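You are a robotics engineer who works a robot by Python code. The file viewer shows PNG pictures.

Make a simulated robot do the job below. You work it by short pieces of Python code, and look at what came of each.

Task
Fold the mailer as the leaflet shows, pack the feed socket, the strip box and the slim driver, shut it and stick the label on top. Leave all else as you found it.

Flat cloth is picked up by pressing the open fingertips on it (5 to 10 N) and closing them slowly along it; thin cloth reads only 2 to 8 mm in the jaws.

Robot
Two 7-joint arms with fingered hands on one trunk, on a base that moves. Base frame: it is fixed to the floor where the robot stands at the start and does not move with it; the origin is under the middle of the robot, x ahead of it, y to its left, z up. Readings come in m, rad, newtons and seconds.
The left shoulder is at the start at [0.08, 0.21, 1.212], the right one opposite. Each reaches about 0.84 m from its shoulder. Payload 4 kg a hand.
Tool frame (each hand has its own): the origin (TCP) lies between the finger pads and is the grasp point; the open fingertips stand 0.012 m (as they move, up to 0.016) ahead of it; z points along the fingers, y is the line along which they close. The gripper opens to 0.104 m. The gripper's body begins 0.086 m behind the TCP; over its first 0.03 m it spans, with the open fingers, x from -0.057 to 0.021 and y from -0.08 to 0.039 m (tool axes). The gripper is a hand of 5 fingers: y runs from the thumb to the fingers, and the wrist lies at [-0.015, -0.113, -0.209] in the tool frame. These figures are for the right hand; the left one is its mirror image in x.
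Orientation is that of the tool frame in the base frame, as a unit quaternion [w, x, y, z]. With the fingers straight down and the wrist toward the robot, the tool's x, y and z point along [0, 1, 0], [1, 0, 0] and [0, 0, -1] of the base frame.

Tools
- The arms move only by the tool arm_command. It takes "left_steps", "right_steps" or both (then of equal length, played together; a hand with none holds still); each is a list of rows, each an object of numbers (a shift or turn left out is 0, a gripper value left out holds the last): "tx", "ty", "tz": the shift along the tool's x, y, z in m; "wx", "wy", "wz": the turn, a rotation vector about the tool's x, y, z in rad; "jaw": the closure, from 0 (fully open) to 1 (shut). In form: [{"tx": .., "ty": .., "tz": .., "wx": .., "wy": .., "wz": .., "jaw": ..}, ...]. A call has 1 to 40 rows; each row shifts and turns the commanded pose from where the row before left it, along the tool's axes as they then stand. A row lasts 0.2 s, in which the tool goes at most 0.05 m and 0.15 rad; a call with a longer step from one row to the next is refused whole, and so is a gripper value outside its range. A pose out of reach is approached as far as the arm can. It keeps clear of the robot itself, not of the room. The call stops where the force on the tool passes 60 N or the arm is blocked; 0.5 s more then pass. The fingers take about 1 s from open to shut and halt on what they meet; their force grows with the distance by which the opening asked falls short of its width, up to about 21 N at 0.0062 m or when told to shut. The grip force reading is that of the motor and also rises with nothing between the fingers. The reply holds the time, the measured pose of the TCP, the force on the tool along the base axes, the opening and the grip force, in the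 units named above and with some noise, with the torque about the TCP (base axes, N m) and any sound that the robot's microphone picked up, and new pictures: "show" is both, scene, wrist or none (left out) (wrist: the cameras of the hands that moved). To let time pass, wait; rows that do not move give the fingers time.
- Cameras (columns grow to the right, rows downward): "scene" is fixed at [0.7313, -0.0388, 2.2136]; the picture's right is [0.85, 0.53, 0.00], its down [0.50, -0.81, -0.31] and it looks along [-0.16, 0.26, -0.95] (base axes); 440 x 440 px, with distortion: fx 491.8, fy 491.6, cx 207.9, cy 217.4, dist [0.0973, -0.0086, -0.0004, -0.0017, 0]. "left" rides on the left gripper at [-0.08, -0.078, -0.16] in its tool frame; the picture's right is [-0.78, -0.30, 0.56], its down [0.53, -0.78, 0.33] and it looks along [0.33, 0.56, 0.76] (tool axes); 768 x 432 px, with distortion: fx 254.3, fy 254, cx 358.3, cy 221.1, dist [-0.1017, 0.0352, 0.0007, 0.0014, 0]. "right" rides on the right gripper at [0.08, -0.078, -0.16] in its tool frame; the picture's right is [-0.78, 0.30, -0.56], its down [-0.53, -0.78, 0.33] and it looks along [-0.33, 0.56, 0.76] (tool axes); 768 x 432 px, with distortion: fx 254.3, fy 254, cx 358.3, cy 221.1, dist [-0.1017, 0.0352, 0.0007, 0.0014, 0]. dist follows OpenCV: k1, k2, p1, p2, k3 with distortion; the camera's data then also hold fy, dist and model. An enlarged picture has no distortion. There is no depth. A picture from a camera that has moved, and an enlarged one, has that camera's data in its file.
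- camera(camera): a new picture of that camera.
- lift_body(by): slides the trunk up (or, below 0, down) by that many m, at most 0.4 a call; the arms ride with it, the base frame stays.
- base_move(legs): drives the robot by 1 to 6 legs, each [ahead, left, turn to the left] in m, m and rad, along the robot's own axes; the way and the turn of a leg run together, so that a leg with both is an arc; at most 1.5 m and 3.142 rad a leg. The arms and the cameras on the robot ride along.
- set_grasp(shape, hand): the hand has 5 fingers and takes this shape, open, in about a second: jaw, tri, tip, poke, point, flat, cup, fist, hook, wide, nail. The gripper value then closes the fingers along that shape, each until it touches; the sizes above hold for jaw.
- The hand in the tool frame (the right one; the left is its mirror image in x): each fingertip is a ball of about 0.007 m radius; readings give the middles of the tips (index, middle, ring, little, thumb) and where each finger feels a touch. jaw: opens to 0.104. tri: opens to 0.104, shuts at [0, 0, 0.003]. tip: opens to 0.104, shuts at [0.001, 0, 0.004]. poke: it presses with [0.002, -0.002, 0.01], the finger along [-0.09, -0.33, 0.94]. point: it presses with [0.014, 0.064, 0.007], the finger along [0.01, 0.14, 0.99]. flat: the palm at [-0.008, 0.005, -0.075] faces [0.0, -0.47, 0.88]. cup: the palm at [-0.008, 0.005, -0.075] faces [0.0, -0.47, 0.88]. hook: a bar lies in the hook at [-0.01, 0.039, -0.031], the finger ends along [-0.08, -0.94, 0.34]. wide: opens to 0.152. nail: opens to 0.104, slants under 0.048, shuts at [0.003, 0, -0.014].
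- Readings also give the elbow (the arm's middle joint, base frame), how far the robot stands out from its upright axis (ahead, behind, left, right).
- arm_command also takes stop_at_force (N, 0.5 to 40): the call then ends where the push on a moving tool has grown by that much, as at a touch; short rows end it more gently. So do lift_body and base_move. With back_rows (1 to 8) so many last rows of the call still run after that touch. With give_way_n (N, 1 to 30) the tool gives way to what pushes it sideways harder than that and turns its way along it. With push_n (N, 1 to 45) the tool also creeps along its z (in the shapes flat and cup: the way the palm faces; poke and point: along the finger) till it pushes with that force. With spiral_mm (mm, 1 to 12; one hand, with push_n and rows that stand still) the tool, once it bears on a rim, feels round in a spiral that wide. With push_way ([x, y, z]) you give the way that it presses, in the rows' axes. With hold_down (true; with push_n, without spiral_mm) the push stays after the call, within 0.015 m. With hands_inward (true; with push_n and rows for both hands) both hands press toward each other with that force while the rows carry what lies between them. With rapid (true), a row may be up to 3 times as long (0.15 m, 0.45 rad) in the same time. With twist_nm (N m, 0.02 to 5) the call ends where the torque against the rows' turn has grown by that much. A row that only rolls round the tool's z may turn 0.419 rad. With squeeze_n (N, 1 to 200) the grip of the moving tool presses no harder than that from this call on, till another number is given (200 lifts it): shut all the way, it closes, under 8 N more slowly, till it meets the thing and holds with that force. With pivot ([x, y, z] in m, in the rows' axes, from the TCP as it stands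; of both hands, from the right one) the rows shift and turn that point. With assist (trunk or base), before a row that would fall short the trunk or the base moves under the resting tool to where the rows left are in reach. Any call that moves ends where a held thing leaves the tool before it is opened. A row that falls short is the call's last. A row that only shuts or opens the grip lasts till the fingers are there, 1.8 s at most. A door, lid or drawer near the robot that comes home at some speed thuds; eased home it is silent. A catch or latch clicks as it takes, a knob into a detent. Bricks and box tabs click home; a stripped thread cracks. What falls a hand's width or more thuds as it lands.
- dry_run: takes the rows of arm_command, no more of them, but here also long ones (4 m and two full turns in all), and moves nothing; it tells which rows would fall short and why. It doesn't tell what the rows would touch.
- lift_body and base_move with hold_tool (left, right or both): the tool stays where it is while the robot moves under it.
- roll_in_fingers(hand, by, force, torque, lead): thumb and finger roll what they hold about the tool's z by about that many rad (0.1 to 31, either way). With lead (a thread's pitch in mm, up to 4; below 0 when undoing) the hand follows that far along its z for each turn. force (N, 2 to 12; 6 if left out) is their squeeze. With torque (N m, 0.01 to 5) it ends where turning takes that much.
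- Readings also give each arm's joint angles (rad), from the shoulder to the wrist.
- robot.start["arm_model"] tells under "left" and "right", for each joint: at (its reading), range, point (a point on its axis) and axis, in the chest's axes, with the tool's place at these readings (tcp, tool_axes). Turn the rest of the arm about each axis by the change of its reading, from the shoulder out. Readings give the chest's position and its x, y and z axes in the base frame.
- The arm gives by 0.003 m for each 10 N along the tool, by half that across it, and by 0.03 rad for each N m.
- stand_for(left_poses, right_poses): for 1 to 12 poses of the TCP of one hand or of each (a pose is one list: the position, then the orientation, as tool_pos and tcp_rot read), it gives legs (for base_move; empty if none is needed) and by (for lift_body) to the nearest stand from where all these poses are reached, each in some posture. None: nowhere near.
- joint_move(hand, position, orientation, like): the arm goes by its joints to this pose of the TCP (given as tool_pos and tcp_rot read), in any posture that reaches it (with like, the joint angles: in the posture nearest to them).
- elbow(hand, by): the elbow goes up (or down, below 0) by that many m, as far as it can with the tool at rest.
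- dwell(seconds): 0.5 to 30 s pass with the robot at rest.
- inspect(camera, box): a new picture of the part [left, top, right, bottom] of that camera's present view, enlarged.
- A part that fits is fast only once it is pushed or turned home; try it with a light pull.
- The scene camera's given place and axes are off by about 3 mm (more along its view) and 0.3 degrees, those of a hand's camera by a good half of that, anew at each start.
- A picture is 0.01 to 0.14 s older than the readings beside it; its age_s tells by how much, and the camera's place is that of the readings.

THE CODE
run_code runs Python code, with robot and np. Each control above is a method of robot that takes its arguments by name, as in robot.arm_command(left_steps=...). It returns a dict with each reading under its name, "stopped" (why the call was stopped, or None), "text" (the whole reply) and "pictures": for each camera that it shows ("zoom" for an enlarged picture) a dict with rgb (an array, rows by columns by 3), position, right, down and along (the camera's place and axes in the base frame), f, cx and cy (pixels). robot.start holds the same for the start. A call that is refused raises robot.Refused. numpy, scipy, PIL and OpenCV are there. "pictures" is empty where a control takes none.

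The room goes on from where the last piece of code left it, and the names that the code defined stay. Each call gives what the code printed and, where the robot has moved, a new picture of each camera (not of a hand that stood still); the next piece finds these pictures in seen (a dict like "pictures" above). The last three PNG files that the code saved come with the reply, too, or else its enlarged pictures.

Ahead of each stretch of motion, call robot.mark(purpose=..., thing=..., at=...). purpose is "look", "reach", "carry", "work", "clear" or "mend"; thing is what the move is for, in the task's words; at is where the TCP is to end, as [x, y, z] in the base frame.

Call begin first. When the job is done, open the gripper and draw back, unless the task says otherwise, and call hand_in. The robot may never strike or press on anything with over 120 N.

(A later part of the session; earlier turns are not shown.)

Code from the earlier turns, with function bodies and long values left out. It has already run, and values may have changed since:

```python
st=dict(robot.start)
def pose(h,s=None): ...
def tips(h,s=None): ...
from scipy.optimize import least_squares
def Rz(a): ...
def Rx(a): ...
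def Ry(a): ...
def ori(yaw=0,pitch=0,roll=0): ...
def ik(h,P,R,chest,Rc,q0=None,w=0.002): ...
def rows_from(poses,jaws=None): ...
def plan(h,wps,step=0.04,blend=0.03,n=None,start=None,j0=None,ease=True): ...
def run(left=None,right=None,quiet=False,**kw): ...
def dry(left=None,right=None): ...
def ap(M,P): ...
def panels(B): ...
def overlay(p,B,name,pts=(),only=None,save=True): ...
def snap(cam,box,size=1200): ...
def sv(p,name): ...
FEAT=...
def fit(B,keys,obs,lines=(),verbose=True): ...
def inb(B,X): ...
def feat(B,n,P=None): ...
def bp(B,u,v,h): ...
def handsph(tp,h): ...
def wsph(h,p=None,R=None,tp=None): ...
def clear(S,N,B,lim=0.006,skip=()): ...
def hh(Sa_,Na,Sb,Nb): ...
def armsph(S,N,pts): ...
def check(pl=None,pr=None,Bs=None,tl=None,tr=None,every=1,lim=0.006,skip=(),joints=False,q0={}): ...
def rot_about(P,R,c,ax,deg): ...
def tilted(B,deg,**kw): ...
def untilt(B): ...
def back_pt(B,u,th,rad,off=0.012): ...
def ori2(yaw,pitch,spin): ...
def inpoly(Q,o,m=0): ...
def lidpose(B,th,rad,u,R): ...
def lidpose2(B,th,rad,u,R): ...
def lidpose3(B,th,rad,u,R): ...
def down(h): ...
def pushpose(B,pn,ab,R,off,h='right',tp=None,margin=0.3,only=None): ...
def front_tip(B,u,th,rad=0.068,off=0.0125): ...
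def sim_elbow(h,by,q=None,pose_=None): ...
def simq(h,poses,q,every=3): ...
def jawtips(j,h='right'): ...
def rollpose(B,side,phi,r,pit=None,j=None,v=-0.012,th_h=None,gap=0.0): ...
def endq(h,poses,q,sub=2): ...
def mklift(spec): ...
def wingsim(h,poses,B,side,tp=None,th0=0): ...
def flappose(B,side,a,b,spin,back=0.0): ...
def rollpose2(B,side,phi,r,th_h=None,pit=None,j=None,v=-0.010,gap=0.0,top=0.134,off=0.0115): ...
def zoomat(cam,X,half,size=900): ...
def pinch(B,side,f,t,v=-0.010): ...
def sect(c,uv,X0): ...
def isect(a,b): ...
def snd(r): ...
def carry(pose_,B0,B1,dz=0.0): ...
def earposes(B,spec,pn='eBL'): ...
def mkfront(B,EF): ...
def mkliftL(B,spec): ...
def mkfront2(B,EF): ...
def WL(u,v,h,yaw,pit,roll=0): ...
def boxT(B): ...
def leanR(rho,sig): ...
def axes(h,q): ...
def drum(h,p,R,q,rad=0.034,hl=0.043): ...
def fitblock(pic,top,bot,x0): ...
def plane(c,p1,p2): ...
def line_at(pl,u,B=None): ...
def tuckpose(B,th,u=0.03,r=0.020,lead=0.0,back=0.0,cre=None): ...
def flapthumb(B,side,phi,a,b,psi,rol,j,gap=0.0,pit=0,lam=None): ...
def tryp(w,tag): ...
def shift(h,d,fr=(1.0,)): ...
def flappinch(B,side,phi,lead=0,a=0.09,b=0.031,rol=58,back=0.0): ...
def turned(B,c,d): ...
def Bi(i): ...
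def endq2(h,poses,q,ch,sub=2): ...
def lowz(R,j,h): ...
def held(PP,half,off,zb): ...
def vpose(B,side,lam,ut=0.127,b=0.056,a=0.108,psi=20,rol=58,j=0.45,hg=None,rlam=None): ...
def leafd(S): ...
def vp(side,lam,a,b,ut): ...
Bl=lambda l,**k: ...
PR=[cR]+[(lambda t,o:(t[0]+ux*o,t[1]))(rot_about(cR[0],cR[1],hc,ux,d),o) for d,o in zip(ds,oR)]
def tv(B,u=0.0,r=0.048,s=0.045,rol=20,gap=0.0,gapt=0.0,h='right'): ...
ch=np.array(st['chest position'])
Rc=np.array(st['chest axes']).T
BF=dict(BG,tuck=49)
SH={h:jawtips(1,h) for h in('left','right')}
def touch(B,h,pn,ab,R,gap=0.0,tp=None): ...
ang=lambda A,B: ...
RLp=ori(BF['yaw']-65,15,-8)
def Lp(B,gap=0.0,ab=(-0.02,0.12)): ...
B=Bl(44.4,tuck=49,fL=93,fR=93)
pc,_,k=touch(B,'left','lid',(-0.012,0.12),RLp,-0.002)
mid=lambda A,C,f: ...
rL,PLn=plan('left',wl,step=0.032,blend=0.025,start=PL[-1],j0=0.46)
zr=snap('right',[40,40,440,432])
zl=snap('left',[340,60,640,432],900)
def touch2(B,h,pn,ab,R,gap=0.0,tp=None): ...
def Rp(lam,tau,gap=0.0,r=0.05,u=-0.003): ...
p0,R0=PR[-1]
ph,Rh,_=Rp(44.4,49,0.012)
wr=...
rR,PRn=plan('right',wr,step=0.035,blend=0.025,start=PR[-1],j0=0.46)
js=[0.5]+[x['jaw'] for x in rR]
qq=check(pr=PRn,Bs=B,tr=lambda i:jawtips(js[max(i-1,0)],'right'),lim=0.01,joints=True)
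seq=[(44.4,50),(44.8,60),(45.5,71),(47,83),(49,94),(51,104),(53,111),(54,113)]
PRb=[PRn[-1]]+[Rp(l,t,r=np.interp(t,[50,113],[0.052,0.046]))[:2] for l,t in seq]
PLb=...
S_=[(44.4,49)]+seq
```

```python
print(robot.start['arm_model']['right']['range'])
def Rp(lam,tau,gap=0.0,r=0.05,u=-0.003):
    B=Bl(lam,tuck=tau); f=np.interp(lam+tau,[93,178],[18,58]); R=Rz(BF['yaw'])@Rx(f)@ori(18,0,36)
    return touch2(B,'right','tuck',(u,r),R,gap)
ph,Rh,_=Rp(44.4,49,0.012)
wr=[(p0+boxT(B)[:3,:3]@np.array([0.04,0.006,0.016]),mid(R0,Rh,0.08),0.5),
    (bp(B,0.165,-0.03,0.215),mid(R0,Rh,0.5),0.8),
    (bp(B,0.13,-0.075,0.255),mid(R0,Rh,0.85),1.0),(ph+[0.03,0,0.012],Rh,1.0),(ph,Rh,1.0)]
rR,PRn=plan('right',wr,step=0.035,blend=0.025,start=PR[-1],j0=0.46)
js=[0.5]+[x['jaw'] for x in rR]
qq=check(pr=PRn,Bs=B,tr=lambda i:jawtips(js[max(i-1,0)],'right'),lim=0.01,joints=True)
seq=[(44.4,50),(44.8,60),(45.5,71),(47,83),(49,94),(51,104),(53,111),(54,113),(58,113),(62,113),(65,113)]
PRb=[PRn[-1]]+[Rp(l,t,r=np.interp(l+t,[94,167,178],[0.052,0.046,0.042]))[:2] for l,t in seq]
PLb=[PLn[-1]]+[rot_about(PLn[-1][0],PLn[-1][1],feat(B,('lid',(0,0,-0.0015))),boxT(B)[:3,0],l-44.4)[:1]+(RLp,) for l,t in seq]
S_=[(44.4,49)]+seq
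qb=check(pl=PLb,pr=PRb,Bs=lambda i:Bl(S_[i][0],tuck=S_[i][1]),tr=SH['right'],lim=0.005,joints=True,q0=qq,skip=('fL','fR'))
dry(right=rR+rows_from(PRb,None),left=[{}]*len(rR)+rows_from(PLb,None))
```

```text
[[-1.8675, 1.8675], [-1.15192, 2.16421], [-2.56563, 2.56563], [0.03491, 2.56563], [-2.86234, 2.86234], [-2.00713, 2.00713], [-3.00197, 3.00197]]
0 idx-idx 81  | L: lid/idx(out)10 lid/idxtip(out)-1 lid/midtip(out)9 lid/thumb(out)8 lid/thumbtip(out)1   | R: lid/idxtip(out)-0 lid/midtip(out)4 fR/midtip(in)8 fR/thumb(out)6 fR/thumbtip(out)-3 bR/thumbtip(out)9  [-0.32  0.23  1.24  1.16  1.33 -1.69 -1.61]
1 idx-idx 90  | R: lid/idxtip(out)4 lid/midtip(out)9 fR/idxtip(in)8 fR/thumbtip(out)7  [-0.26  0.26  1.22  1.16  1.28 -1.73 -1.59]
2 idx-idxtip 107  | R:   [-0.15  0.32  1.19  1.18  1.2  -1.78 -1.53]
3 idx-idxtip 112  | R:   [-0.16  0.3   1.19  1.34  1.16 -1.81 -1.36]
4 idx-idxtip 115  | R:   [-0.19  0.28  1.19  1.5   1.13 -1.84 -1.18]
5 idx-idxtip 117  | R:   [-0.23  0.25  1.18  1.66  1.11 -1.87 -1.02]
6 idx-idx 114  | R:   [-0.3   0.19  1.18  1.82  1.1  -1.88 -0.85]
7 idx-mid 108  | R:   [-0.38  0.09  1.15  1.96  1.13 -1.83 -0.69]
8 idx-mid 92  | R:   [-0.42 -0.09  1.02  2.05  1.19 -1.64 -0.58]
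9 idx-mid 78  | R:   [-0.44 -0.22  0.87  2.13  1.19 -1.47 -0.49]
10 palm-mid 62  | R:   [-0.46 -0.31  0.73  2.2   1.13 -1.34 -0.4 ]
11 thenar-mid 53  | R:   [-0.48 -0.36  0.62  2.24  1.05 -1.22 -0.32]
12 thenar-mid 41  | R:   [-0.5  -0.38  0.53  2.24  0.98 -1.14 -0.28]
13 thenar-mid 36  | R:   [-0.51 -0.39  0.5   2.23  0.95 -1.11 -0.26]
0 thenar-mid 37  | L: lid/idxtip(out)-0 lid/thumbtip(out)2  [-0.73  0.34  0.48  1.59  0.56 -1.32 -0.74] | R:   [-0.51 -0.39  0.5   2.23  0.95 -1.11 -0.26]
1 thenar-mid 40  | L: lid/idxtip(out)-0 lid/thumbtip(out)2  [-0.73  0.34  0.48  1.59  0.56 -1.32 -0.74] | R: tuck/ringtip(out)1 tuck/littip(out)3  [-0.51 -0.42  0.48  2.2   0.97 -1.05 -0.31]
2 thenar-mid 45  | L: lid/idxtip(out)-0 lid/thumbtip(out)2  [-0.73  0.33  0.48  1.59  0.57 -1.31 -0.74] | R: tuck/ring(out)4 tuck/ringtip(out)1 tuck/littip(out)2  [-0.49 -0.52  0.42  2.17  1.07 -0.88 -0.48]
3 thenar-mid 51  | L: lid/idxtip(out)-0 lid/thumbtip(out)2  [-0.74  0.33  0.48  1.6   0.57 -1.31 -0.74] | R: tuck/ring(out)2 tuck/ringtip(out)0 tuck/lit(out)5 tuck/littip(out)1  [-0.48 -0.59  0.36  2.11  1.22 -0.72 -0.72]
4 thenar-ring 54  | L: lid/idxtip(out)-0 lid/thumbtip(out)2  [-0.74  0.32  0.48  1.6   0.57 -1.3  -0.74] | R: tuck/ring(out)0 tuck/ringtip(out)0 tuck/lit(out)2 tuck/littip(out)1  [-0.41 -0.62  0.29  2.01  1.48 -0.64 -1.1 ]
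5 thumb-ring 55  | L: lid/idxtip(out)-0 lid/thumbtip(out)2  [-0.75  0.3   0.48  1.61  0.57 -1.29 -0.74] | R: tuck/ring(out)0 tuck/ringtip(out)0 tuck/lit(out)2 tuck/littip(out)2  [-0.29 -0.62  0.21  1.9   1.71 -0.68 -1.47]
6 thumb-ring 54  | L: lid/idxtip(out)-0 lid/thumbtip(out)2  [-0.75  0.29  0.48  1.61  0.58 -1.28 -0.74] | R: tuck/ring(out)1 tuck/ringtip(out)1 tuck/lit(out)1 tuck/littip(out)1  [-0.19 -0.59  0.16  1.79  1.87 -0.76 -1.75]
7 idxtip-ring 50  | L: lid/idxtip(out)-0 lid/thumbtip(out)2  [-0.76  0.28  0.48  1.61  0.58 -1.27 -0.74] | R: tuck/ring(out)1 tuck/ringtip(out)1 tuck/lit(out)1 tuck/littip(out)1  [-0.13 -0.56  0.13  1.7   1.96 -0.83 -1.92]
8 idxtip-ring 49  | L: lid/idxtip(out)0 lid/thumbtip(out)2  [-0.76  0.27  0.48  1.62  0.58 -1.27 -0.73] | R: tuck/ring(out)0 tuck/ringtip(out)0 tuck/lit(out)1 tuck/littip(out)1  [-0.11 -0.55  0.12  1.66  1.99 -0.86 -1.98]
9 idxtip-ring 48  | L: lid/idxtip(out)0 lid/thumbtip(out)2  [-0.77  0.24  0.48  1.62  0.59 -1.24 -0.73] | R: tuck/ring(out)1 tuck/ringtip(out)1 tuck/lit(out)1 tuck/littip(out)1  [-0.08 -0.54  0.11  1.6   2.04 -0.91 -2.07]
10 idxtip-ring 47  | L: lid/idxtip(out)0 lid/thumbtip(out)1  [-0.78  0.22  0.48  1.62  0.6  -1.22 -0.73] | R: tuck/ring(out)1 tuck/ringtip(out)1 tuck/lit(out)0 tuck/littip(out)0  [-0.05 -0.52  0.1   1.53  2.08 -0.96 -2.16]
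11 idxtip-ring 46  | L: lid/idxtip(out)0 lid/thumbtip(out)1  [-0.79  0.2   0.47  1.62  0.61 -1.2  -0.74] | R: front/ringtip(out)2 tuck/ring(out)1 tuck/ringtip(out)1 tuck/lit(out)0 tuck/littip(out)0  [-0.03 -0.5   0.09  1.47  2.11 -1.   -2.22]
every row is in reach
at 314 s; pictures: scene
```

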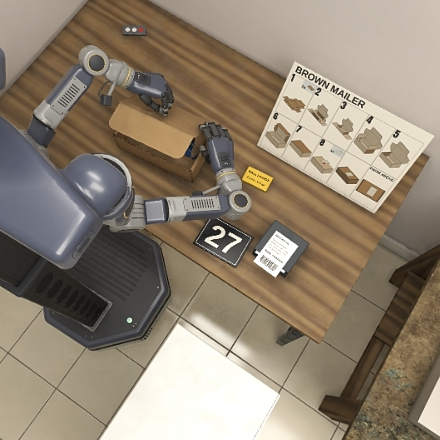

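```python
def Rp(lam,tau,gap=0.0,r=0.05,u=-0.003):
    B=Bl(lam,tuck=tau); f=np.interp(lam+tau,[93,178],[22,66]); R=Rz(BF['yaw'])@Rx(f)@ori(18,0,33)
    return touch2(B,'right','tuck',(u,r),R,gap)
ph,Rh,_=Rp(43,49,0.012)
wr=[(p0+boxT(B)[:3,:3]@np.array([0.04,0.006,0.016]),mid(R0,Rh,0.08),0.5),
    (bp(B,0.165,-0.03,0.215),mid(R0,Rh,0.45),0.8),
    (bp(B,0.13,-0.075,0.258),mid(R0,Rh,0.8),1.0),(ph+[0.03,0,0.012],Rh,1.0),(ph,Rh,1.0)]
rR,PRn=plan('right',wr,step=0.035,blend=0.025,start=PR[-1],j0=0.46)
t=dry(right=rR)
if 'every row' in t:
    robot.mark(purpose='reach',thing='mailer lid tuck',at=[float(x) for x in ph])
    r=run(right=rR)
    zl=snap('left',[300,60,700,432],1000); zr=snap('right',[60,100,460,432],1000)
    overlay(zl,B,'ol.png'); overlay(zr,B,'or.png')
```

```text
every row is in reach
t=316.8 stopped=None
  l p=[0.2315, 0.5114, 0.9647] F=[-0.1, 0.6, 0.9] w=0.0 g=11.9 elbow=[0.0154, 0.1898, 1.0243]
  r p=[0.2255, 0.4003, 1.0233] F=[-0.1, -0.1, -0.7] w=0.0 g=11.9 elbow=[0.4453, 0.0099, 1.0516]
  > right joints allow a turn about the tool's z of: [1.396, -1.222]
at 317 s; pictures: scene, right, ol.png, or.png
```

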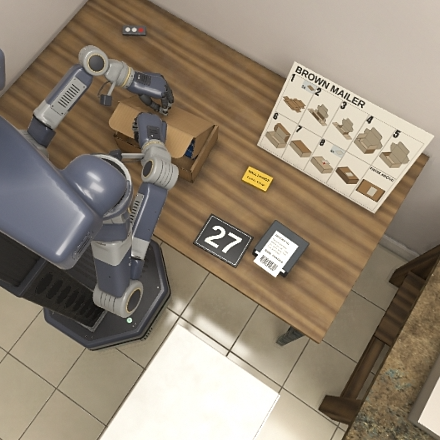

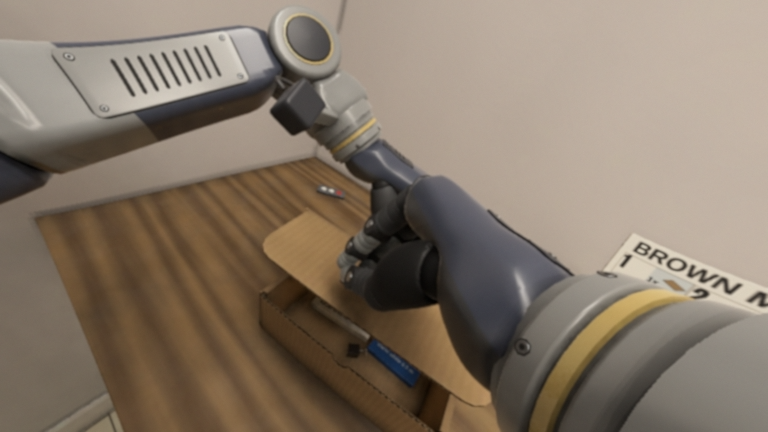

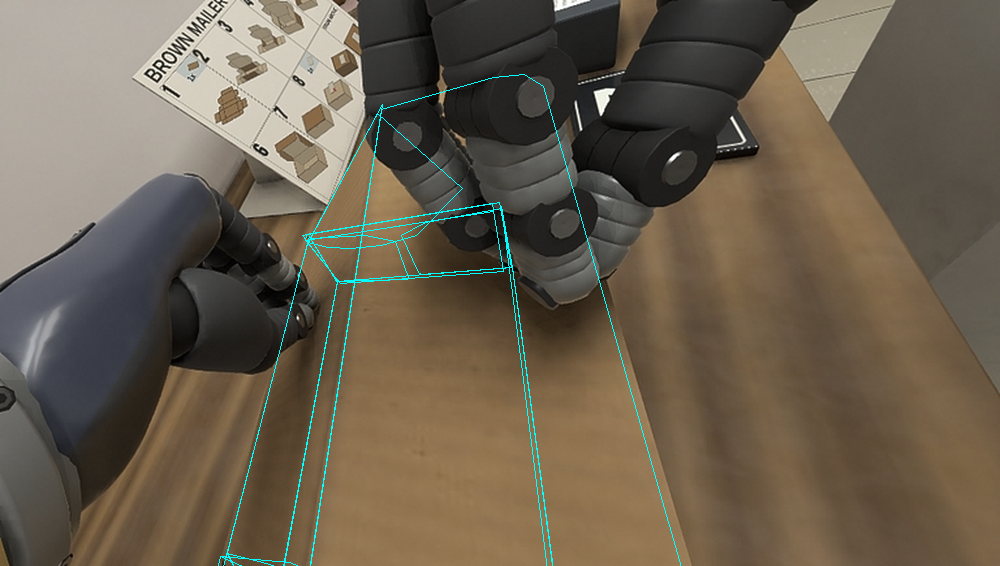

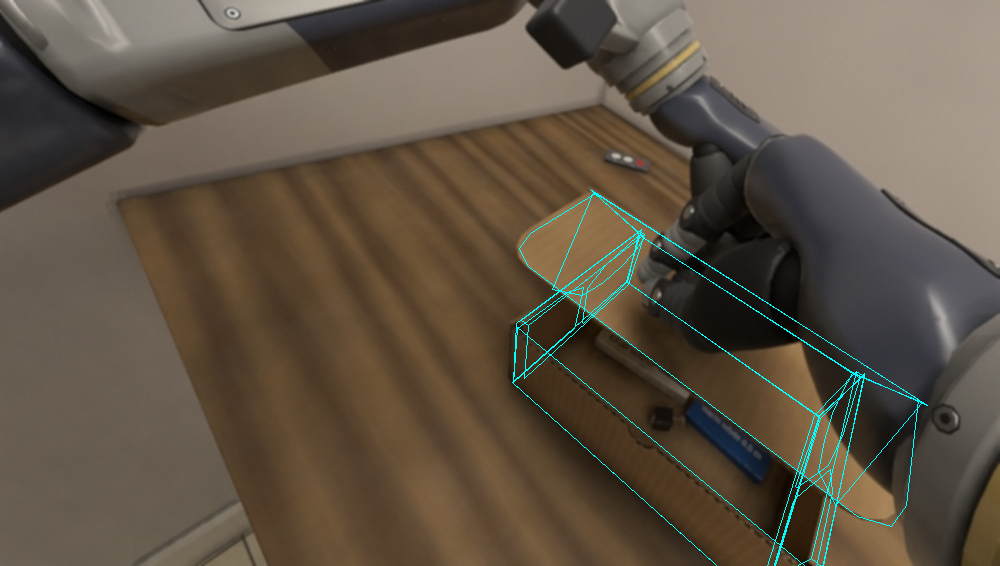

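```python
hc=feat(B,('lid',(0,0,-0.0015))); ux=boxT(B)[:3,0]; L0=PLn[-1]
Lat=lambda l:(rot_about(L0[0],L0[1],hc,ux,l-44.4)[0],RLp)
rr=lambda l,t:np.interp(l+t,[94,167,178],[0.053,0.047,0.043])
seq=[(44.4,52),(44.8,62),(45.6,73),(47,85),(49,95),(51,103),(53,109),(54,112)]
PRb=[PRn[-1]]+[Rp(l,t,r=rr(l,t))[:2] for l,t in seq]
PLb=[L0]+[Lat(l) for l,t in seq]
S_=[(44.4,49)]+seq
qb=check(pl=PLb,pr=PRb,Bs=lambda i:Bl(S_[i][0],tuck=S_[i][1]),tr=SH['right'],lim=0.005,joints=True,skip=('fL','fR'),every=2)
rR=rows_from(PRb,None); rL=rows_from(PLb,None)
t=dry(right=rR,left=rL)
if 'every row' in t:
    robot.mark(purpose='work',thing='mailer lid tuck',at=[float(x) for x in PRb[-1][0]])
    r=run(left=rL,right=rR)
    B1=Bl(54,tuck=112)
    zl=snap('left',[300,60,700,432],1000); zr=snap('right',[100,100,500,432],1000)
    overlay(zl,B1,'ol.png',only=('lid','tuck','front')); overlay(zr,B1,'or.png',only=('lid','tuck','front'))
```

```text
0 thenar-mid 35  | L: lid/idxtip(out)0 lid/thumbtip(out)3  [-0.73  0.34  0.49  1.59  0.57 -1.32 -0.75] | R:   [-0.56 -0.43  0.49  2.25  0.9  -0.99 -0.29]
2 thenar-mid 48  | L: lid/idxtip(out)0 lid/thumbtip(out)3  [-0.73  0.33  0.49  1.59  0.57 -1.32 -0.75] | R: tuck/ringtip(out)1 tuck/littip(out)4  [-0.56 -0.61  0.38  2.17  1.1  -0.66 -0.6 ]
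4 thenar-ring 56  | L: lid/idxtip(out)0 lid/thumbtip(out)3  [-0.74  0.32  0.49  1.6   0.57 -1.31 -0.74] | R: tuck/ring(out)2 tuck/ringtip(out)0 tuck/littip(out)2  [-0.36 -0.65  0.21  1.97  1.7  -0.57 -1.46]
6 thumb-ring 57  | L: lid/idxtip(out)0 lid/thumbtip(out)3  [-0.75  0.29  0.48  1.61  0.58 -1.29 -0.74] | R: tuck/ring(out)0 tuck/ringtip(out)0 tuck/lit(out)3 tuck/littip(out)2  [-0.11 -0.59  0.1   1.73  2.02 -0.79 -2.03]
8 idxtip-ring 54  | L: lid/idxtip(out)0 lid/thumbtip(out)3  [-0.76  0.27  0.48  1.62  0.58 -1.27 -0.74] | R: tuck/ring(out)0 tuck/ringtip(out)0 tuck/lit(out)2 tuck/littip(out)2  [-0.04 -0.54  0.07  1.59  2.13 -0.92 -2.24]
every row is in reach
t=318.9 stopped=None
  l p=[0.2344, 0.4967, 0.9514] F=[-0.2, -0.6, -0.3] w=0.0 g=11.5 elbow=[0.0027, 0.1732, 1.019]
  r p=[0.221, 0.3987, 0.9069] F=[0.3, -0.4, 1.0] w=0.0 g=11.8 elbow=[0.3974, -0.0365, 1.0686]
  > right_touch: [-, -, [-0.0312, 0.0008, 0.0078], -, -]
  > left joints allow a turn about the tool's z of: [2.793, -3.84]
  > right joints allow a turn about the tool's z of: [1.222, -3.665]
at 319 s; pictures: scene, right, left, ol.png, or.png
```

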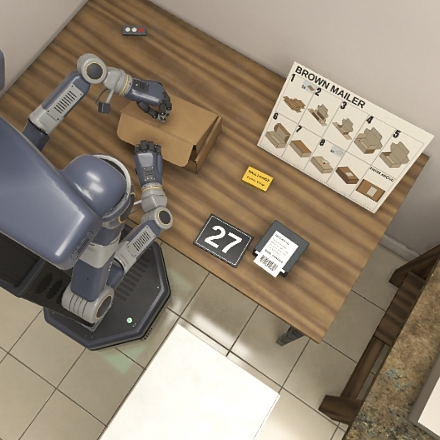

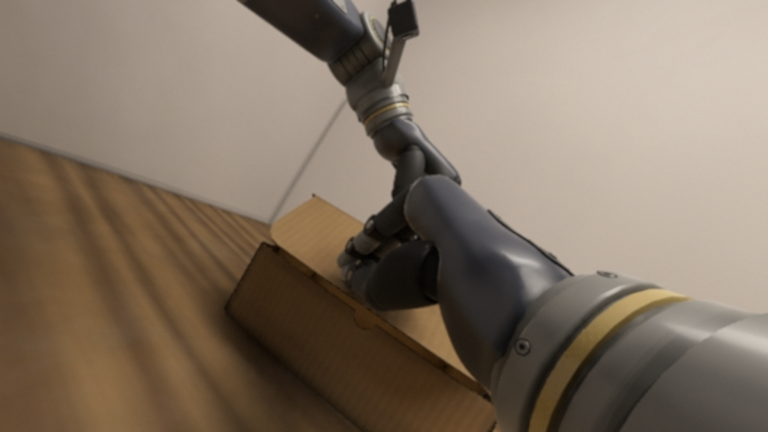

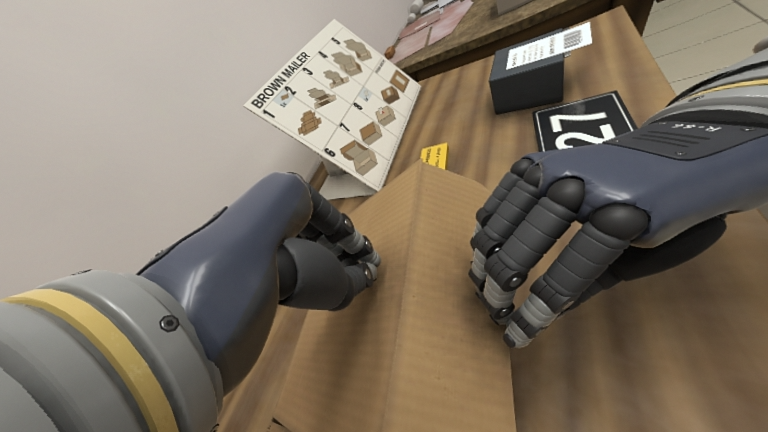

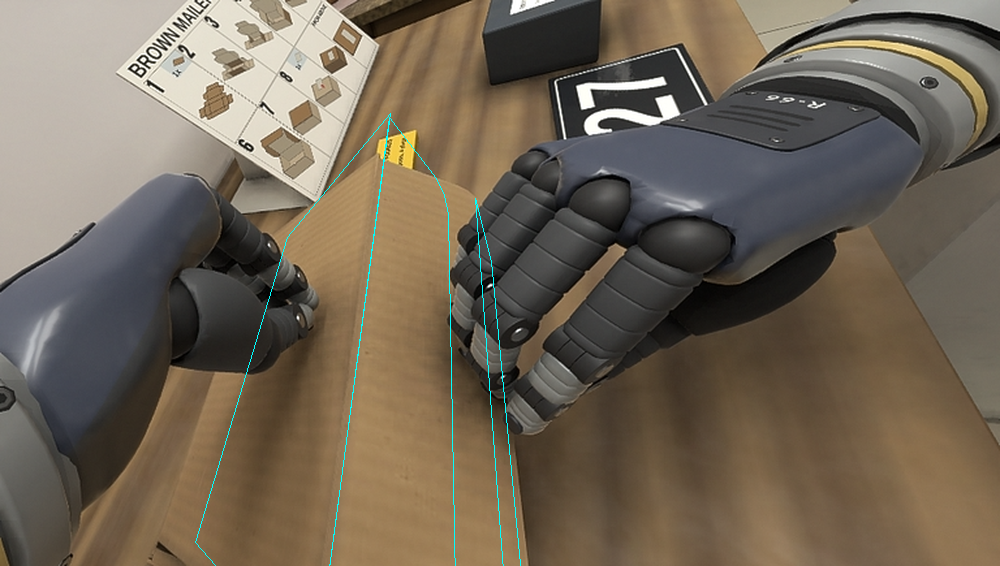

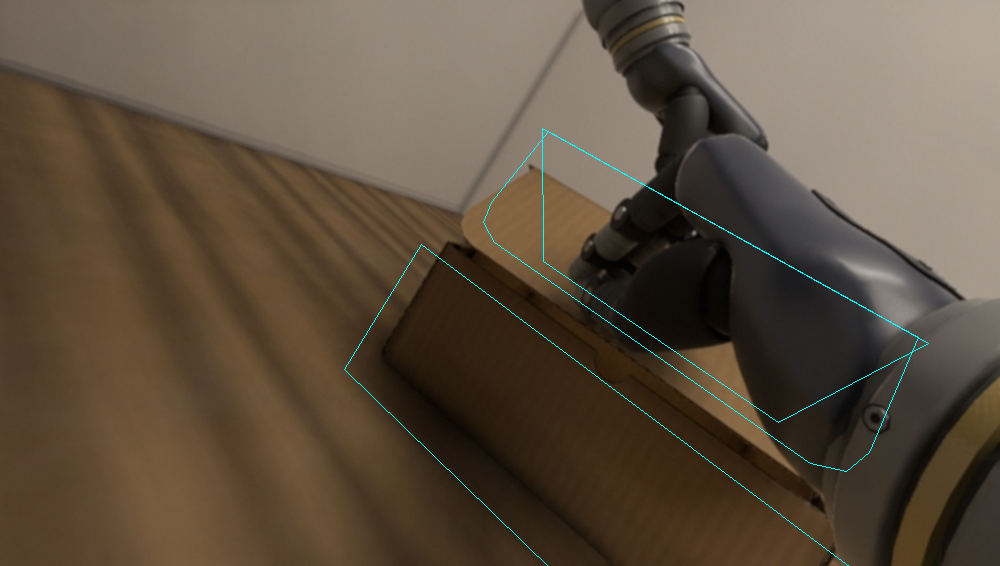

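```python
zs=zoomat('scene',bp(BF,0,0.02,0.1),62,900); sv(zs,'a.png')
z1=snap('right',[205,170,365,330],900); sv(z1,'b.png')
z2=snap('left',[240,140,560,432],1000); sv(z2,'c.png')
print(np.array([inb(BF,t) for t in tips('left')]).round(4).tolist());print(np.array([inb(BF,t) for t in tips('right')]).round(4).tolist())
```

```text
[[0.0021, -0.0102, 0.1649], [-0.0063, 0.0035, 0.1652], [-0.0141, 0.0193, 0.1661], [-0.0221, 0.0342, 0.1757], [-0.0072, -0.0072, 0.1664]]
[[-0.0355, -0.1033, 0.1259], [-0.0212, -0.0944, 0.1239], [-0.0074, -0.0866, 0.1264], [0.0104, -0.0837, 0.1341], [-0.0281, -0.1034, 0.1212]]
at 319 s; pictures: a.png, b.png, c.png
```

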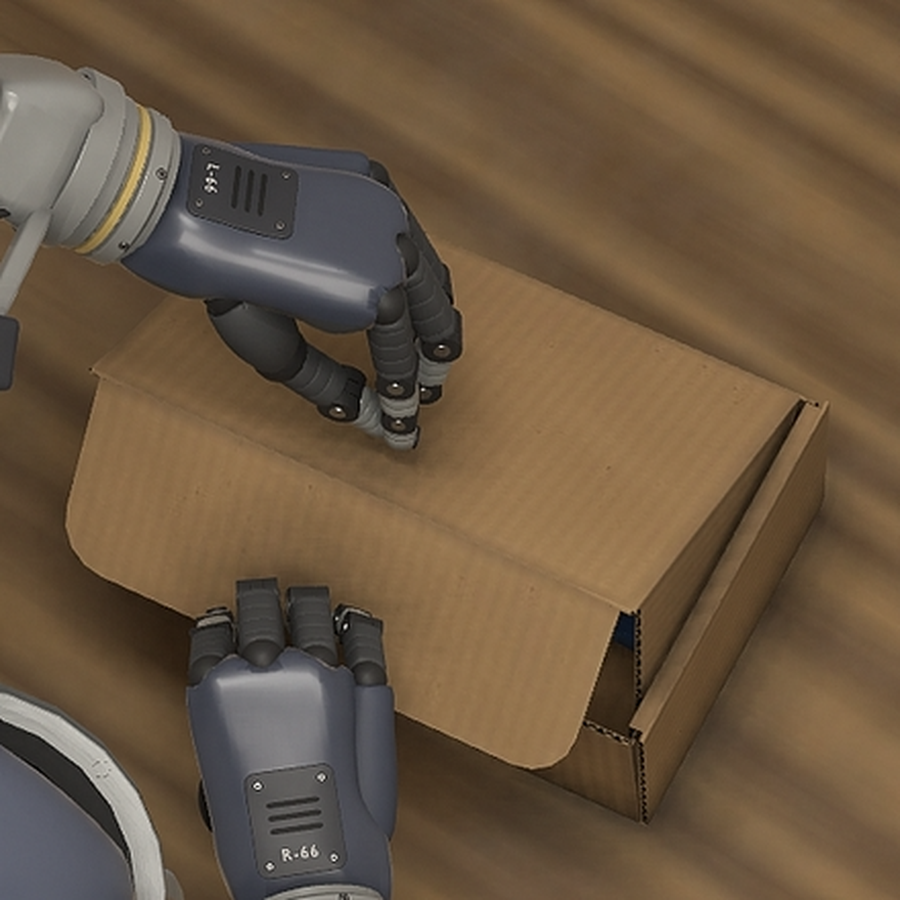

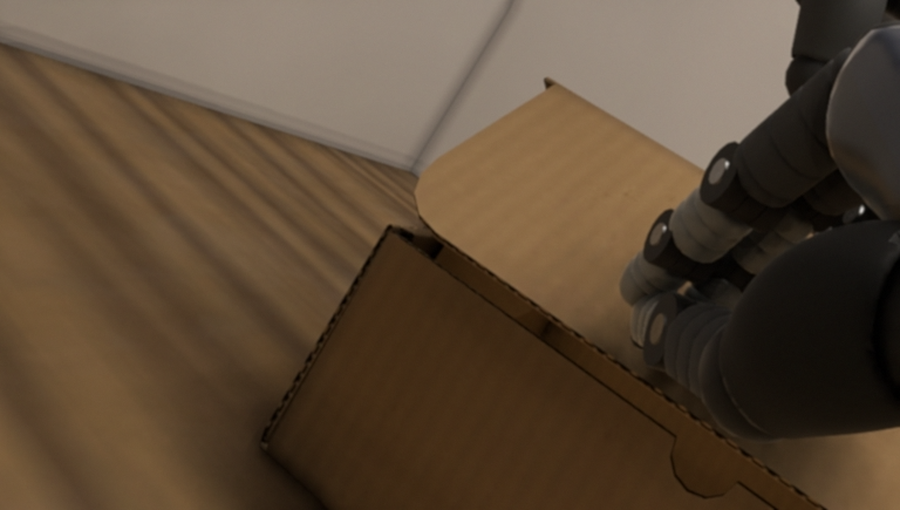

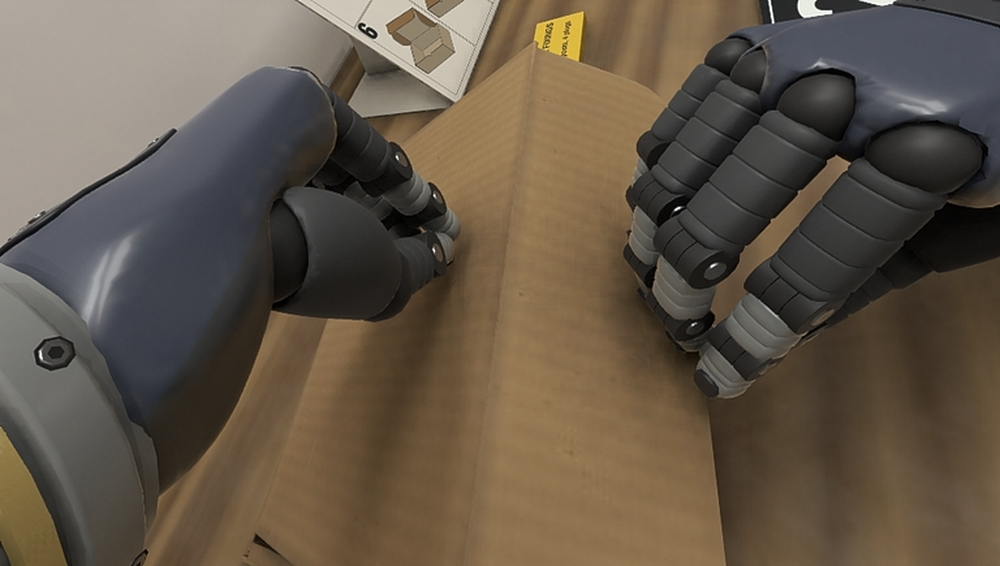

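```python
FEAT['tuckL']=('tuck',(-0.098,0.079)); FEAT['tuckR']=('tuck',(0.098,0.079))
obs=[(zs,'lidL.m',92,369),(zs,'lidR.m',637,612),(zs,'hingeR.m',803,400),(zs,'frontR.m',638,742),(zs,'baseFR.o',645,822),(zs,'RshFar.o',828,403),
     (z1,'lidL.m',548,80),(z1,'frontL.m',390,228),(z1,'baseFL.o',264,447),(z2,'lidR.m',534,45),(z2,'hingeL.m',256,537)]
lines=[(zs,'tuckL.o','tuckR.o',120,580),(zs,'tuckL.o','tuckR.o',500,757),(z1,'tuckL.m','tuckR.m',500,283),(z1,'tuckL.m','tuckR.m',800,492),(z2,'tuckL.o','tuckR.o',722,550)]
BG=fit(dict(Bl(64,tuck=75),y=BF['y']+0.03),['x','y','yaw','back','lid','tuck','front'],obs,lines)
BGt=fit(dict(Bl(64,tuck=75),y=BF['y']+0.03),['x','y','yaw','back','lid','tuck','front','tilt'],obs,lines)
print('lam',BG['lid']+BG['back']-90)
for n in('tuckL','tuckR','lidL','lidR','hingeL','frontL'): print(n,inb(BG,feat(BG,n+'.m')))
for h in('left','right'): print(np.array([inb(BG,t) for t in tips(h)]).round(4).tolist(),clear(*wsph(h),BG,0.012))
overlay(zs,BG,'a.png'); overlay(z1,BG,'b.png')
```

```text
{'x': 0.233, 'y': 0.5363, 'yaw': 5.3902, 'back': 95.1947, 'lid': 59.5411, 'tuck': 69.135, 'front': 89.638} res mm [ 1.6 -0.9 -0.6 -0.3 -0.4 -0.7 -0.8 -0.5 -0.3  0.1  3.5 -2.3 -1.7 -0.8 -0.3  1.4 -2.   1.8 -0.3 -1.7  0.2 -5.3  1.1  0.6 -0.2  0.9 -0.3]
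{'x': 0.233, 'y': 0.5355, 'yaw': 5.4652, 'back': 95.486, 'lid': 59.8734, 'tuck': 68.8872, 'front': 88.6735, 'tilt': -0.9126} res mm [ 1.9 -0.8 -0.2 -0.5 -0.4 -0.3 -1.1 -0.5 -0.6  0.2  3.7 -2.3 -1.8 -0.2 -0.1  0.2 -2.   0.9 -0.7 -1.1  1.1 -5.   1.2  0.5 -0.1  0.9 -0.2]
lam 64.7358198749161
tuckL [-0.098  -0.1285  0.1042]
tuckR [ 0.098  -0.1285  0.1042]
lidL [-0.122  -0.0699  0.1593]
lidR [ 0.122  -0.0699  0.1593]
hingeL [-0.122   0.0812  0.088 ]
frontL [-0.1305 -0.0904  0.086 ]
[[0.0056, -0.0424, 0.1649], [-0.0027, -0.0286, 0.1652], [-0.0104, -0.0128, 0.1661], [-0.0182, 0.0021, 0.1757], [-0.0037, -0.0393, 0.1664]] lid/idxtip(out)8 lid/thumbtip(out)10
[[-0.0327, -0.1353, 0.1259], [-0.0183, -0.1265, 0.1239], [-0.0044, -0.1188, 0.1264], [0.0134, -0.116, 0.1341], [-0.0253, -0.1354, 0.1212]] tuck/idxtip(out)11 tuck/mid(out)9 tuck/midtip(out)4 tuck/ring(out)6 tuck/ringtip(out)0 tuck/lit(out)10 tuck/littip(out)4 tuck/thumbtip(out)8
at 319 s; pictures: a.png, b.png
```

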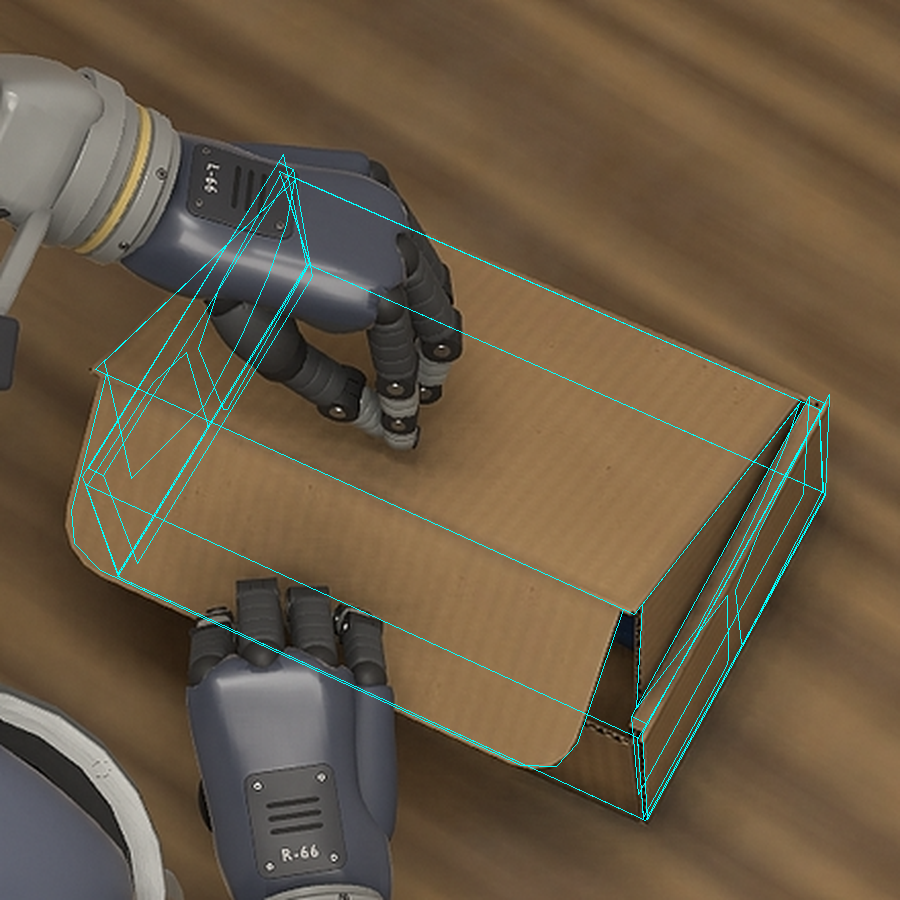

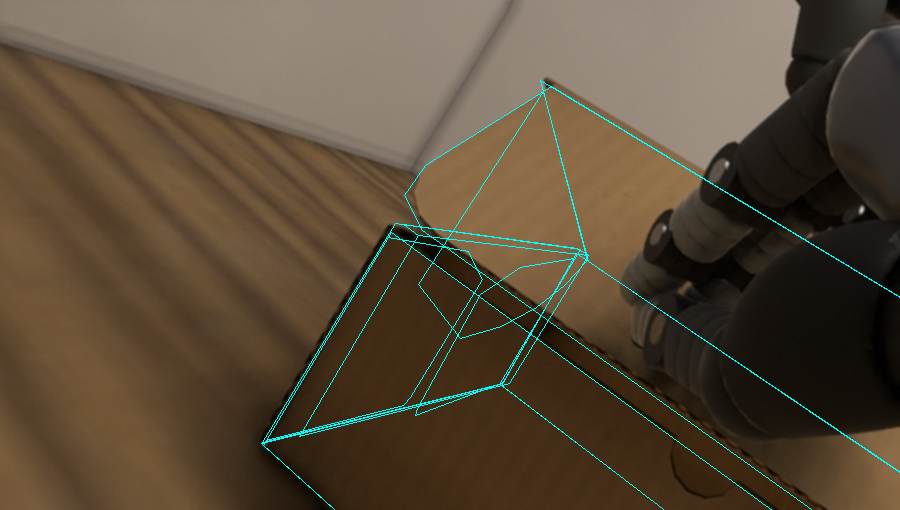

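```python
BF=dict(BG,fL=91,fR=91)
B=Bl(64.7,tuck=69)
M=panels(B)['tuck'][0]; print('R tips on tuck',ap(np.linalg.inv(M),tips('right')).round(4).tolist())
def LV(B,yw_,rol,j,lam,hI=0.081,u=-0.004,gapI=0.0,gapT=0.0):
    "left index tip behind the back wall, thumb tip on the lid at angle lam"
    Bq=dict(B,lid=lam-(B['back']-90)); P=panels(Bq); tp=jawtips(j,'left')
    I=ap(P['back'][0],[u,hI,-0.003-0.008-gapI]); Mi=np.linalg.inv(P['lid'][0])
    def mk(pit):
        R=ori(B['yaw']+yw_,pit,rol); return I-R@tp[0],R
    def f(x):
        p,R=mk(x[0]); return [(ap(Mi,p+R@tp[4])[2]+0.003+0.009+gapT)*1000]
    pit=least_squares(f,[-20.]).x[0]; p,R=mk(pit)
    return p,R,pit,ap(Mi,p+R@tp[4])
qL0=np.array(st['left_joint angles'])
SR=armsph(*wsph('right'),ik('right',*pose('right'),ch,Rc,np.array(st['right_joint angles']))[2])
for yw_ in(-30,-42,-55):
  for rol in(0,-15,-30):
    for j in(0.05,):
        txt='';q=qL0
        for lam in(58.5,66,90):
            p,R,pit,T=LV(B,yw_,rol,j,lam); q,e,pts=ik('left',p,R,ch,Rc,q); S,N=armsph(*wsph('left',p,R,jawtips(j,'left')),pts)
            txt+='\n     %d pit %.0f T%s %s e%.3f %s %s'%(lam,pit,T[:2].round(3),q.round(2),e,clear(S,N,Bl(lam),0.004,('fL','fR','eBL','eBR')),hh(S,N,*SR))
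        print(yw_,rol,j,txt)
```

```text
R tips on tuck [[-0.0327, 0.069, -0.0216], [-0.0183, 0.064, -0.0141], [-0.0044, 0.0568, -0.0105], [0.0134, 0.0494, -0.0142], [-0.0253, 0.0724, -0.0183]]
-30 0 0.05 
     58 pit -32 T[-0.057  0.088] [-0.52  0.93  0.17  0.64 -0.13 -1.47 -0.02] e0.000 back/idxtip(out)0 lid/thumbtip(out)1 thumbtip-ring 117
     66 pit -26 T[-0.06   0.086] [-0.54  0.81  0.17  0.83 -0.12 -1.44 -0.02] e0.000 back/idxtip(out)0 lid/thumbtip(out)2 thumbtip-ring 114
     90 pit -8 T[-0.065  0.083] [-0.58  0.5   0.17  1.2  -0.07 -1.19 -0.02] e0.000 back/idxtip(out)1 lid/thumbtip(out)2 cam-ring 92
-30 -15 0.05 
     58 pit -31 T[-0.071  0.079] [-0.42  0.93  0.26  0.59  0.07 -1.46 -0.18] e0.000 back/idxtip(out)0 lid/thumbtip(out)2 thumbtip-ring 129
     66 pit -26 T[-0.071  0.079] [-0.44  0.82  0.28  0.77  0.09 -1.44 -0.18] e0.000 back/idxtip(out)0 lid/thumbtip(out)2 thumbtip-mid 125
     90 pit -9 T[-0.069  0.08 ] [-0.52  0.53  0.31  1.14  0.19 -1.22 -0.18] e0.000 back/idxtip(out)1 lid/thumbtip(out)1 thumbtip-mid 118
-30 -30 0.05 
     58 pit -33 T[-0.083  0.069] [-0.26  1.05  0.28  0.27  0.28 -1.4  -0.35] e0.000 back/idxtip(out)0 lid/thumbtip(out)1 thumbtip-mid 143
     66 pit -28 T[-0.082  0.07 ] [-0.3   0.91  0.31  0.51  0.31 -1.43 -0.33] e0.000 back/idxtip(out)0 lid/thumbtip(out)2 thumbtip-mid 137
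     90 pit -11 T[-0.074  0.077] [-0.4   0.59  0.37  0.98  0.43 -1.28 -0.33] e0.000 back/idxtip(out)0 lid/thumbtip(out)1 thumbtip-mid 123
-42 0 0.05 
     58 pit -28 T[-0.075  0.076] [-0.52  0.88  0.18  0.73 -0.1  -1.45 -0.25] e0.000 back/idxtip(out)0 lid/thumbtip(out)2 thumbtip-ring 134
     66 pit -23 T[-0.078  0.073] [-0.53  0.78  0.2   0.87 -0.07 -1.41 -0.27] e0.000 back/idxtip(out)1 lid/thumbtip(out)2 thumbtip-mid 132
     90 pit -8 T[-0.084  0.068] [-0.54  0.53  0.23  1.16  0.04 -1.2  -0.33] e0.000 back/idxtip(out)1 lid/thumbtip(out)2 cam-ring 94
-42 -15 0.05 
     58 pit -27 T[-0.086  0.066] [-0.39  0.94  0.25  0.57  0.11 -1.44 -0.4 ] e0.000 back/idxtip(out)0 lid/thumbtip(out)1 thumbtip-mid 146
     66 pit -23 T[-0.087  0.065] [-0.41  0.85  0.26  0.71  0.14 -1.42 -0.41] e0.000 back/idxtip(out)0 lid/thumbtip(out)2 thumbtip-mid 143
     90 pit -9 T[-0.087  0.065] [-0.45  0.61  0.32  1.02  0.26 -1.29 -0.46] e0.000 back/idxtip(out)1 lid/thumbtip(out)2 cam-mid 138
-42 -30 0.05 
     58 pit -28 T[-0.095  0.055] [-0.22  1.16  0.24  0.05  0.33 -1.33 -0.57] e0.001 back/idxtip(out)0 lid/thumbtip(out)1 thumbtip-mid 158
     66 pit -24 T[-0.095  0.055] [-0.25  1.02  0.26  0.31  0.35 -1.39 -0.55] e0.000 back/idxtip(out)0 lid/thumbtip(out)2 thumbtip-mid 154
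     90 pit -11 T[-0.091  0.06 ] [-0.31  0.73  0.33  0.75  0.46 -1.36 -0.56] e0.000 back/idxtip(out)0 lid/thumbtip(out)1 thumbtip-mid 144
-55 0 0.05 
     58 pit -23 T[-0.093  0.058] [-0.5   0.82  0.21  0.81 -0.03 -1.41 -0.53] e0.000 back/idxtip(out)1 lid/thumbtip(out)2 cam-ring 134
     66 pit -19 T[-0.095  0.055] [-0.5   0.75  0.23  0.9   0.01 -1.37 -0.56] e0.000 back/idxtip(out)1 lid/thumbtip(out)1 cam-ring 126
     90 pit -8 T[-0.1    0.048] [-0.5   0.59  0.27  1.08  0.15 -1.25 -0.65] e0.000 back/idxtip(out)1 lid/thumbtip(out)2 cam-mid 106
-55 -15 0.05 
     58 pit -22 T[-0.1    0.048] [-0.36  0.95  0.24  0.54  0.18 -1.41 -0.65] e0.000 back/idxtip(out)0 lid/thumbtip(out)2 thumbtip-mid 166
     66 pit -19 T[-0.101  0.046] [-0.36  0.88  0.26  0.63  0.2  -1.41 -0.66] e0.000 back/idxtip(out)0 lid/thumbtip(out)1 thumbtip-mid 165
     90 pit -9 T[-0.102  0.044] [-0.38  0.73  0.31  0.84  0.31 -1.35 -0.73] e0.000 back/idxtip(out)0 lid/thumbtip(out)2 cam-mid 155
-55 -30 0.05 
     58 pit -22 T[-0.106  0.038] [-0.21  1.15  0.24  0.05  0.34 -1.33 -0.78] e0.010 back/idxtip(out)0 lid/thumbtip(out)2 thumbtip-mid 177
     66 pit -20 T[-0.106  0.037] [-0.2   1.14  0.26  0.05  0.36 -1.32 -0.8 ] e0.005 back/idxtip(out)0 lid/thumbtip(out)1 thumbtip-mid 175
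     90 pit -11 T[-0.105  0.039] [-0.23  0.94  0.32  0.39  0.43 -1.37 -0.81] e0.000 back/idxtip(out)0 lid/thumbtip(out)1 thumbtip-mid 169
at 319 s; pictures: none, as the robot has not moved
```

```python
YW,RO,JV=-32,-3,0.05
pV,RV,pit,T=LV(B,YW,RO,JV,58,gapI=0.0005); print(pit,T,inb(B,pV))
pV2,RV2,_,_=LV(B,YW,RO,JV,57,gapI=0.012,hI=0.086)
p0,R0=PLb[-1]
wl=[(bp(B,-0.015,0.0,0.178),mid(R0,RV,0.3),0.6),(bp(B,-0.028,0.052,0.155),mid(R0,RV,0.8),0.15),(pV2,RV2,JV),(pV,RV,JV)]
rL,PLn=plan('left',wl,step=0.035,blend=0.02,start=PLb[-1],j0=1.0)
js=[1.0]+[x['jaw'] for x in rL]; print(len(rL),np.round(js,2))
qq=check(pl=PLn,Bs=B,tl=lambda i:jawtips(js[i],'left'),lim=0.012,joints=True,skip=('fL','fR','eBL','eBR'))
qq=check(pl=PLn,Bs=B,tl=lambda i:jawtips(js[max(i-1,0)],'left'),lim=0.008,skip=('fL','fR','eBL','eBR'))
dry(left=rL)
# right hand: keep the ring tip on the same spot of the tuck
def lamtau(r,v,h):
    def f(x):
        X=inb(BF,ap(panels(Bl(x[0],tuck=x[1]))['tuck'][0],[0,r,-0.0105])); return [(X[1]-v)*1e3,(X[2]-h)*1e3]
    return least_squares(f,[62.,90.]).x
for lam,tau in((64.7,69),(62,80),(60,92),(59,102),(59,110),(62,110),(66,109),(68,108)):
    Bq=Bl(lam,tuck=tau); print(lam,tau,'ring',inb(BF,ap(panels(Bq)['tuck'][0],[0,0.056,-0.0105])).round(4),'tip',inb(BF,feat(Bq,'tuckL.o')).round(4))
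```

```text
-31.404895585920755 [-0.0629  0.0842 -0.012 ] [-0.0352  0.0571  0.1133]
12 [1.   0.95 0.85 0.71 0.58 0.49 0.39 0.3  0.21 0.12 0.05 0.05 0.05]
0 thumb-ring 54  | L: lid/idxtip(out)11 lid/thumbtip(out)8  [-0.76  0.27  0.48  1.61  0.58 -1.27 -0.73] | R: tuck/idxtip(out)11 tuck/mid(out)9 tuck/midtip(out)4 tuck/ring(out)6 tuck/ringtip(out)0 tuck/lit(out)10 tuck/littip(out)4 tuck/thumbtip(out)8  
1 thumbtip-ring 59  | L: lid/thumbtip(out)10  [-0.75  0.3   0.47  1.6   0.54 -1.29 -0.71]
2 thumbtip-ring 67  | L:   [-0.74  0.36  0.47  1.57  0.46 -1.35 -0.65]
3 thumbtip-ring 79  | L:   [-0.71  0.44  0.45  1.52  0.36 -1.41 -0.58]
4 thumbtip-ring 90  | L:   [-0.69  0.51  0.44  1.46  0.26 -1.46 -0.52]
5 thumbtip-ring 98  | L:   [-0.67  0.58  0.42  1.38  0.17 -1.49 -0.46]
6 thumbtip-ring 105  | L:   [-0.65  0.65  0.4   1.28  0.09 -1.52 -0.41]
7 thumbtip-ring 112  | L:   [-0.63  0.72  0.38  1.17  0.01 -1.53 -0.35]
8 thumbtip-ring 120  | L:   [-0.6   0.79  0.36  1.04 -0.05 -1.54 -0.29]
9 thumbtip-ring 125  | L:   [-0.58  0.84  0.35  0.9  -0.12 -1.51 -0.23]
10 thumbtip-ring 127  | L: back/idxtip(out)9 lid/idxtip(out)11  [-0.56  0.88  0.33  0.77 -0.17 -1.45 -0.16]
11 thumbtip-ring 125  | L: back/idxtip(out)4 lid/idxtip(out)8 lid/thumbtip(out)11  [-0.54  0.92  0.33  0.68 -0.19 -1.45 -0.13]
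12 thumbtip-ring 123  | L: back/idx(out)12 back/idxtip(out)1 back/midtip(out)9 lid/idxtip(in)5 lid/thumbtip(out)11  [-0.54  0.93  0.32  0.64 -0.19 -1.46 -0.12]
0 thumb-ring 54  | L: lid/thumbtip(out)8   | R: tuck/midtip(out)4 tuck/ring(out)6 tuck/ringtip(out)0 tuck/littip(out)4 tuck/thumbtip(out)8  
1 thumb-ring 59  | L:   
2 thumbtip-ring 69  | L:   
3 thumbtip-ring 81  | L:   
4 thumbtip-ring 92  | L:   
5 thumbtip-ring 99  | L:   
6 thumbtip-ring 106  | L:   
7 thumbtip-ring 114  | L:   
8 thumbtip-ring 121  | L:   
9 thumbtip-ring 127  | L:   
10 thumbtip-ring 129  | L: back/idxtip(out)8  
11 thumbtip-ring 125  | L: back/idxtip(out)4 lid/idxtip(out)7  
12 thumbtip-ring 123  | L: back/idxtip(out)1 lid/idxtip(in)5  
every row is in reach
64.7 69 ring [-0.     -0.1182  0.1269] tip [-0.098  -0.1296  0.1056]
62 80 ring [-0.     -0.1097  0.1274] tip [-0.098  -0.1179  0.1046]
60 92 ring [-0.     -0.0997  0.1256] tip [-0.098  -0.1038  0.1018]
59 102 ring [ 0.     -0.0908  0.1231] tip [-0.098  -0.0912  0.0989]
59 110 ring [ 0.     -0.0836  0.1197] tip [-0.098  -0.0806  0.0957]
62 110 ring [-0.     -0.0851  0.1111] tip [-0.098  -0.0809  0.0872]
66 109 ring [-0.     -0.0874  0.0997] tip [-0.098  -0.0819  0.0761]
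68 108 ring [ 0.     -0.0887  0.0941] tip [-0.098  -0.0828  0.0706]
at 319 s; pictures: scene
```

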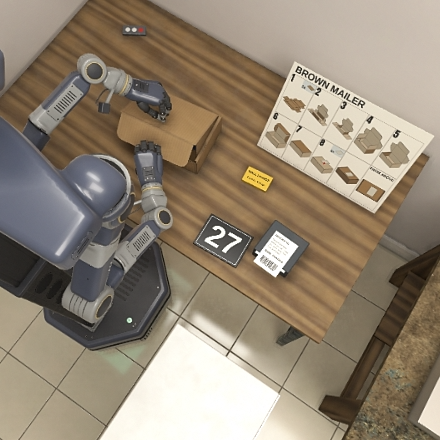

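```python
robot.mark(purpose='mend',thing='mailer rear wall',at=[float(x) for x in pV])
r=run(left=rL)
print(np.array([inb(BF,t) for t in tips('left')]).round(4).tolist())
zl=snap('left',[240,100,640,432],1000); overlay(zl,B,'ol.png',only=('lid','tuck','back'))
zs=zoomat('scene',bp(BF,0,0.0,0.1),62,900); overlay(zs,B,'a.png',only=('lid','tuck','back','front'))
```

```text
t=321.8 stopped=None
  l p=[0.192, 0.5906, 0.8949] F=[0.4, 1.7, 0.7] w=0.0974 g=0.1 elbow=[0.0759, 0.3266, 1.1176]
  r p=[0.2213, 0.399, 0.9068] F=[0.9, -1.4, 1.0] w=0.0 g=11.6 elbow=[0.3974, -0.0365, 1.0686]
  > left_touch: [[-0.0084, 0.0506, 0.0069], -, -, -, -]
  > right_touch: [-, -, [-0.0311, 0.0009, 0.0078], -, -]
  > left joints allow a turn about the tool's z of: [0.698, -0.873]
[[-0.0053, 0.0934, 0.0799], [-0.0197, 0.1006, 0.0794], [-0.032, 0.1139, 0.081], [-0.0419, 0.1254, 0.0972], [-0.063, 0.0168, 0.14]]
at 322 s; pictures: scene, left, ol.png, a.png
```

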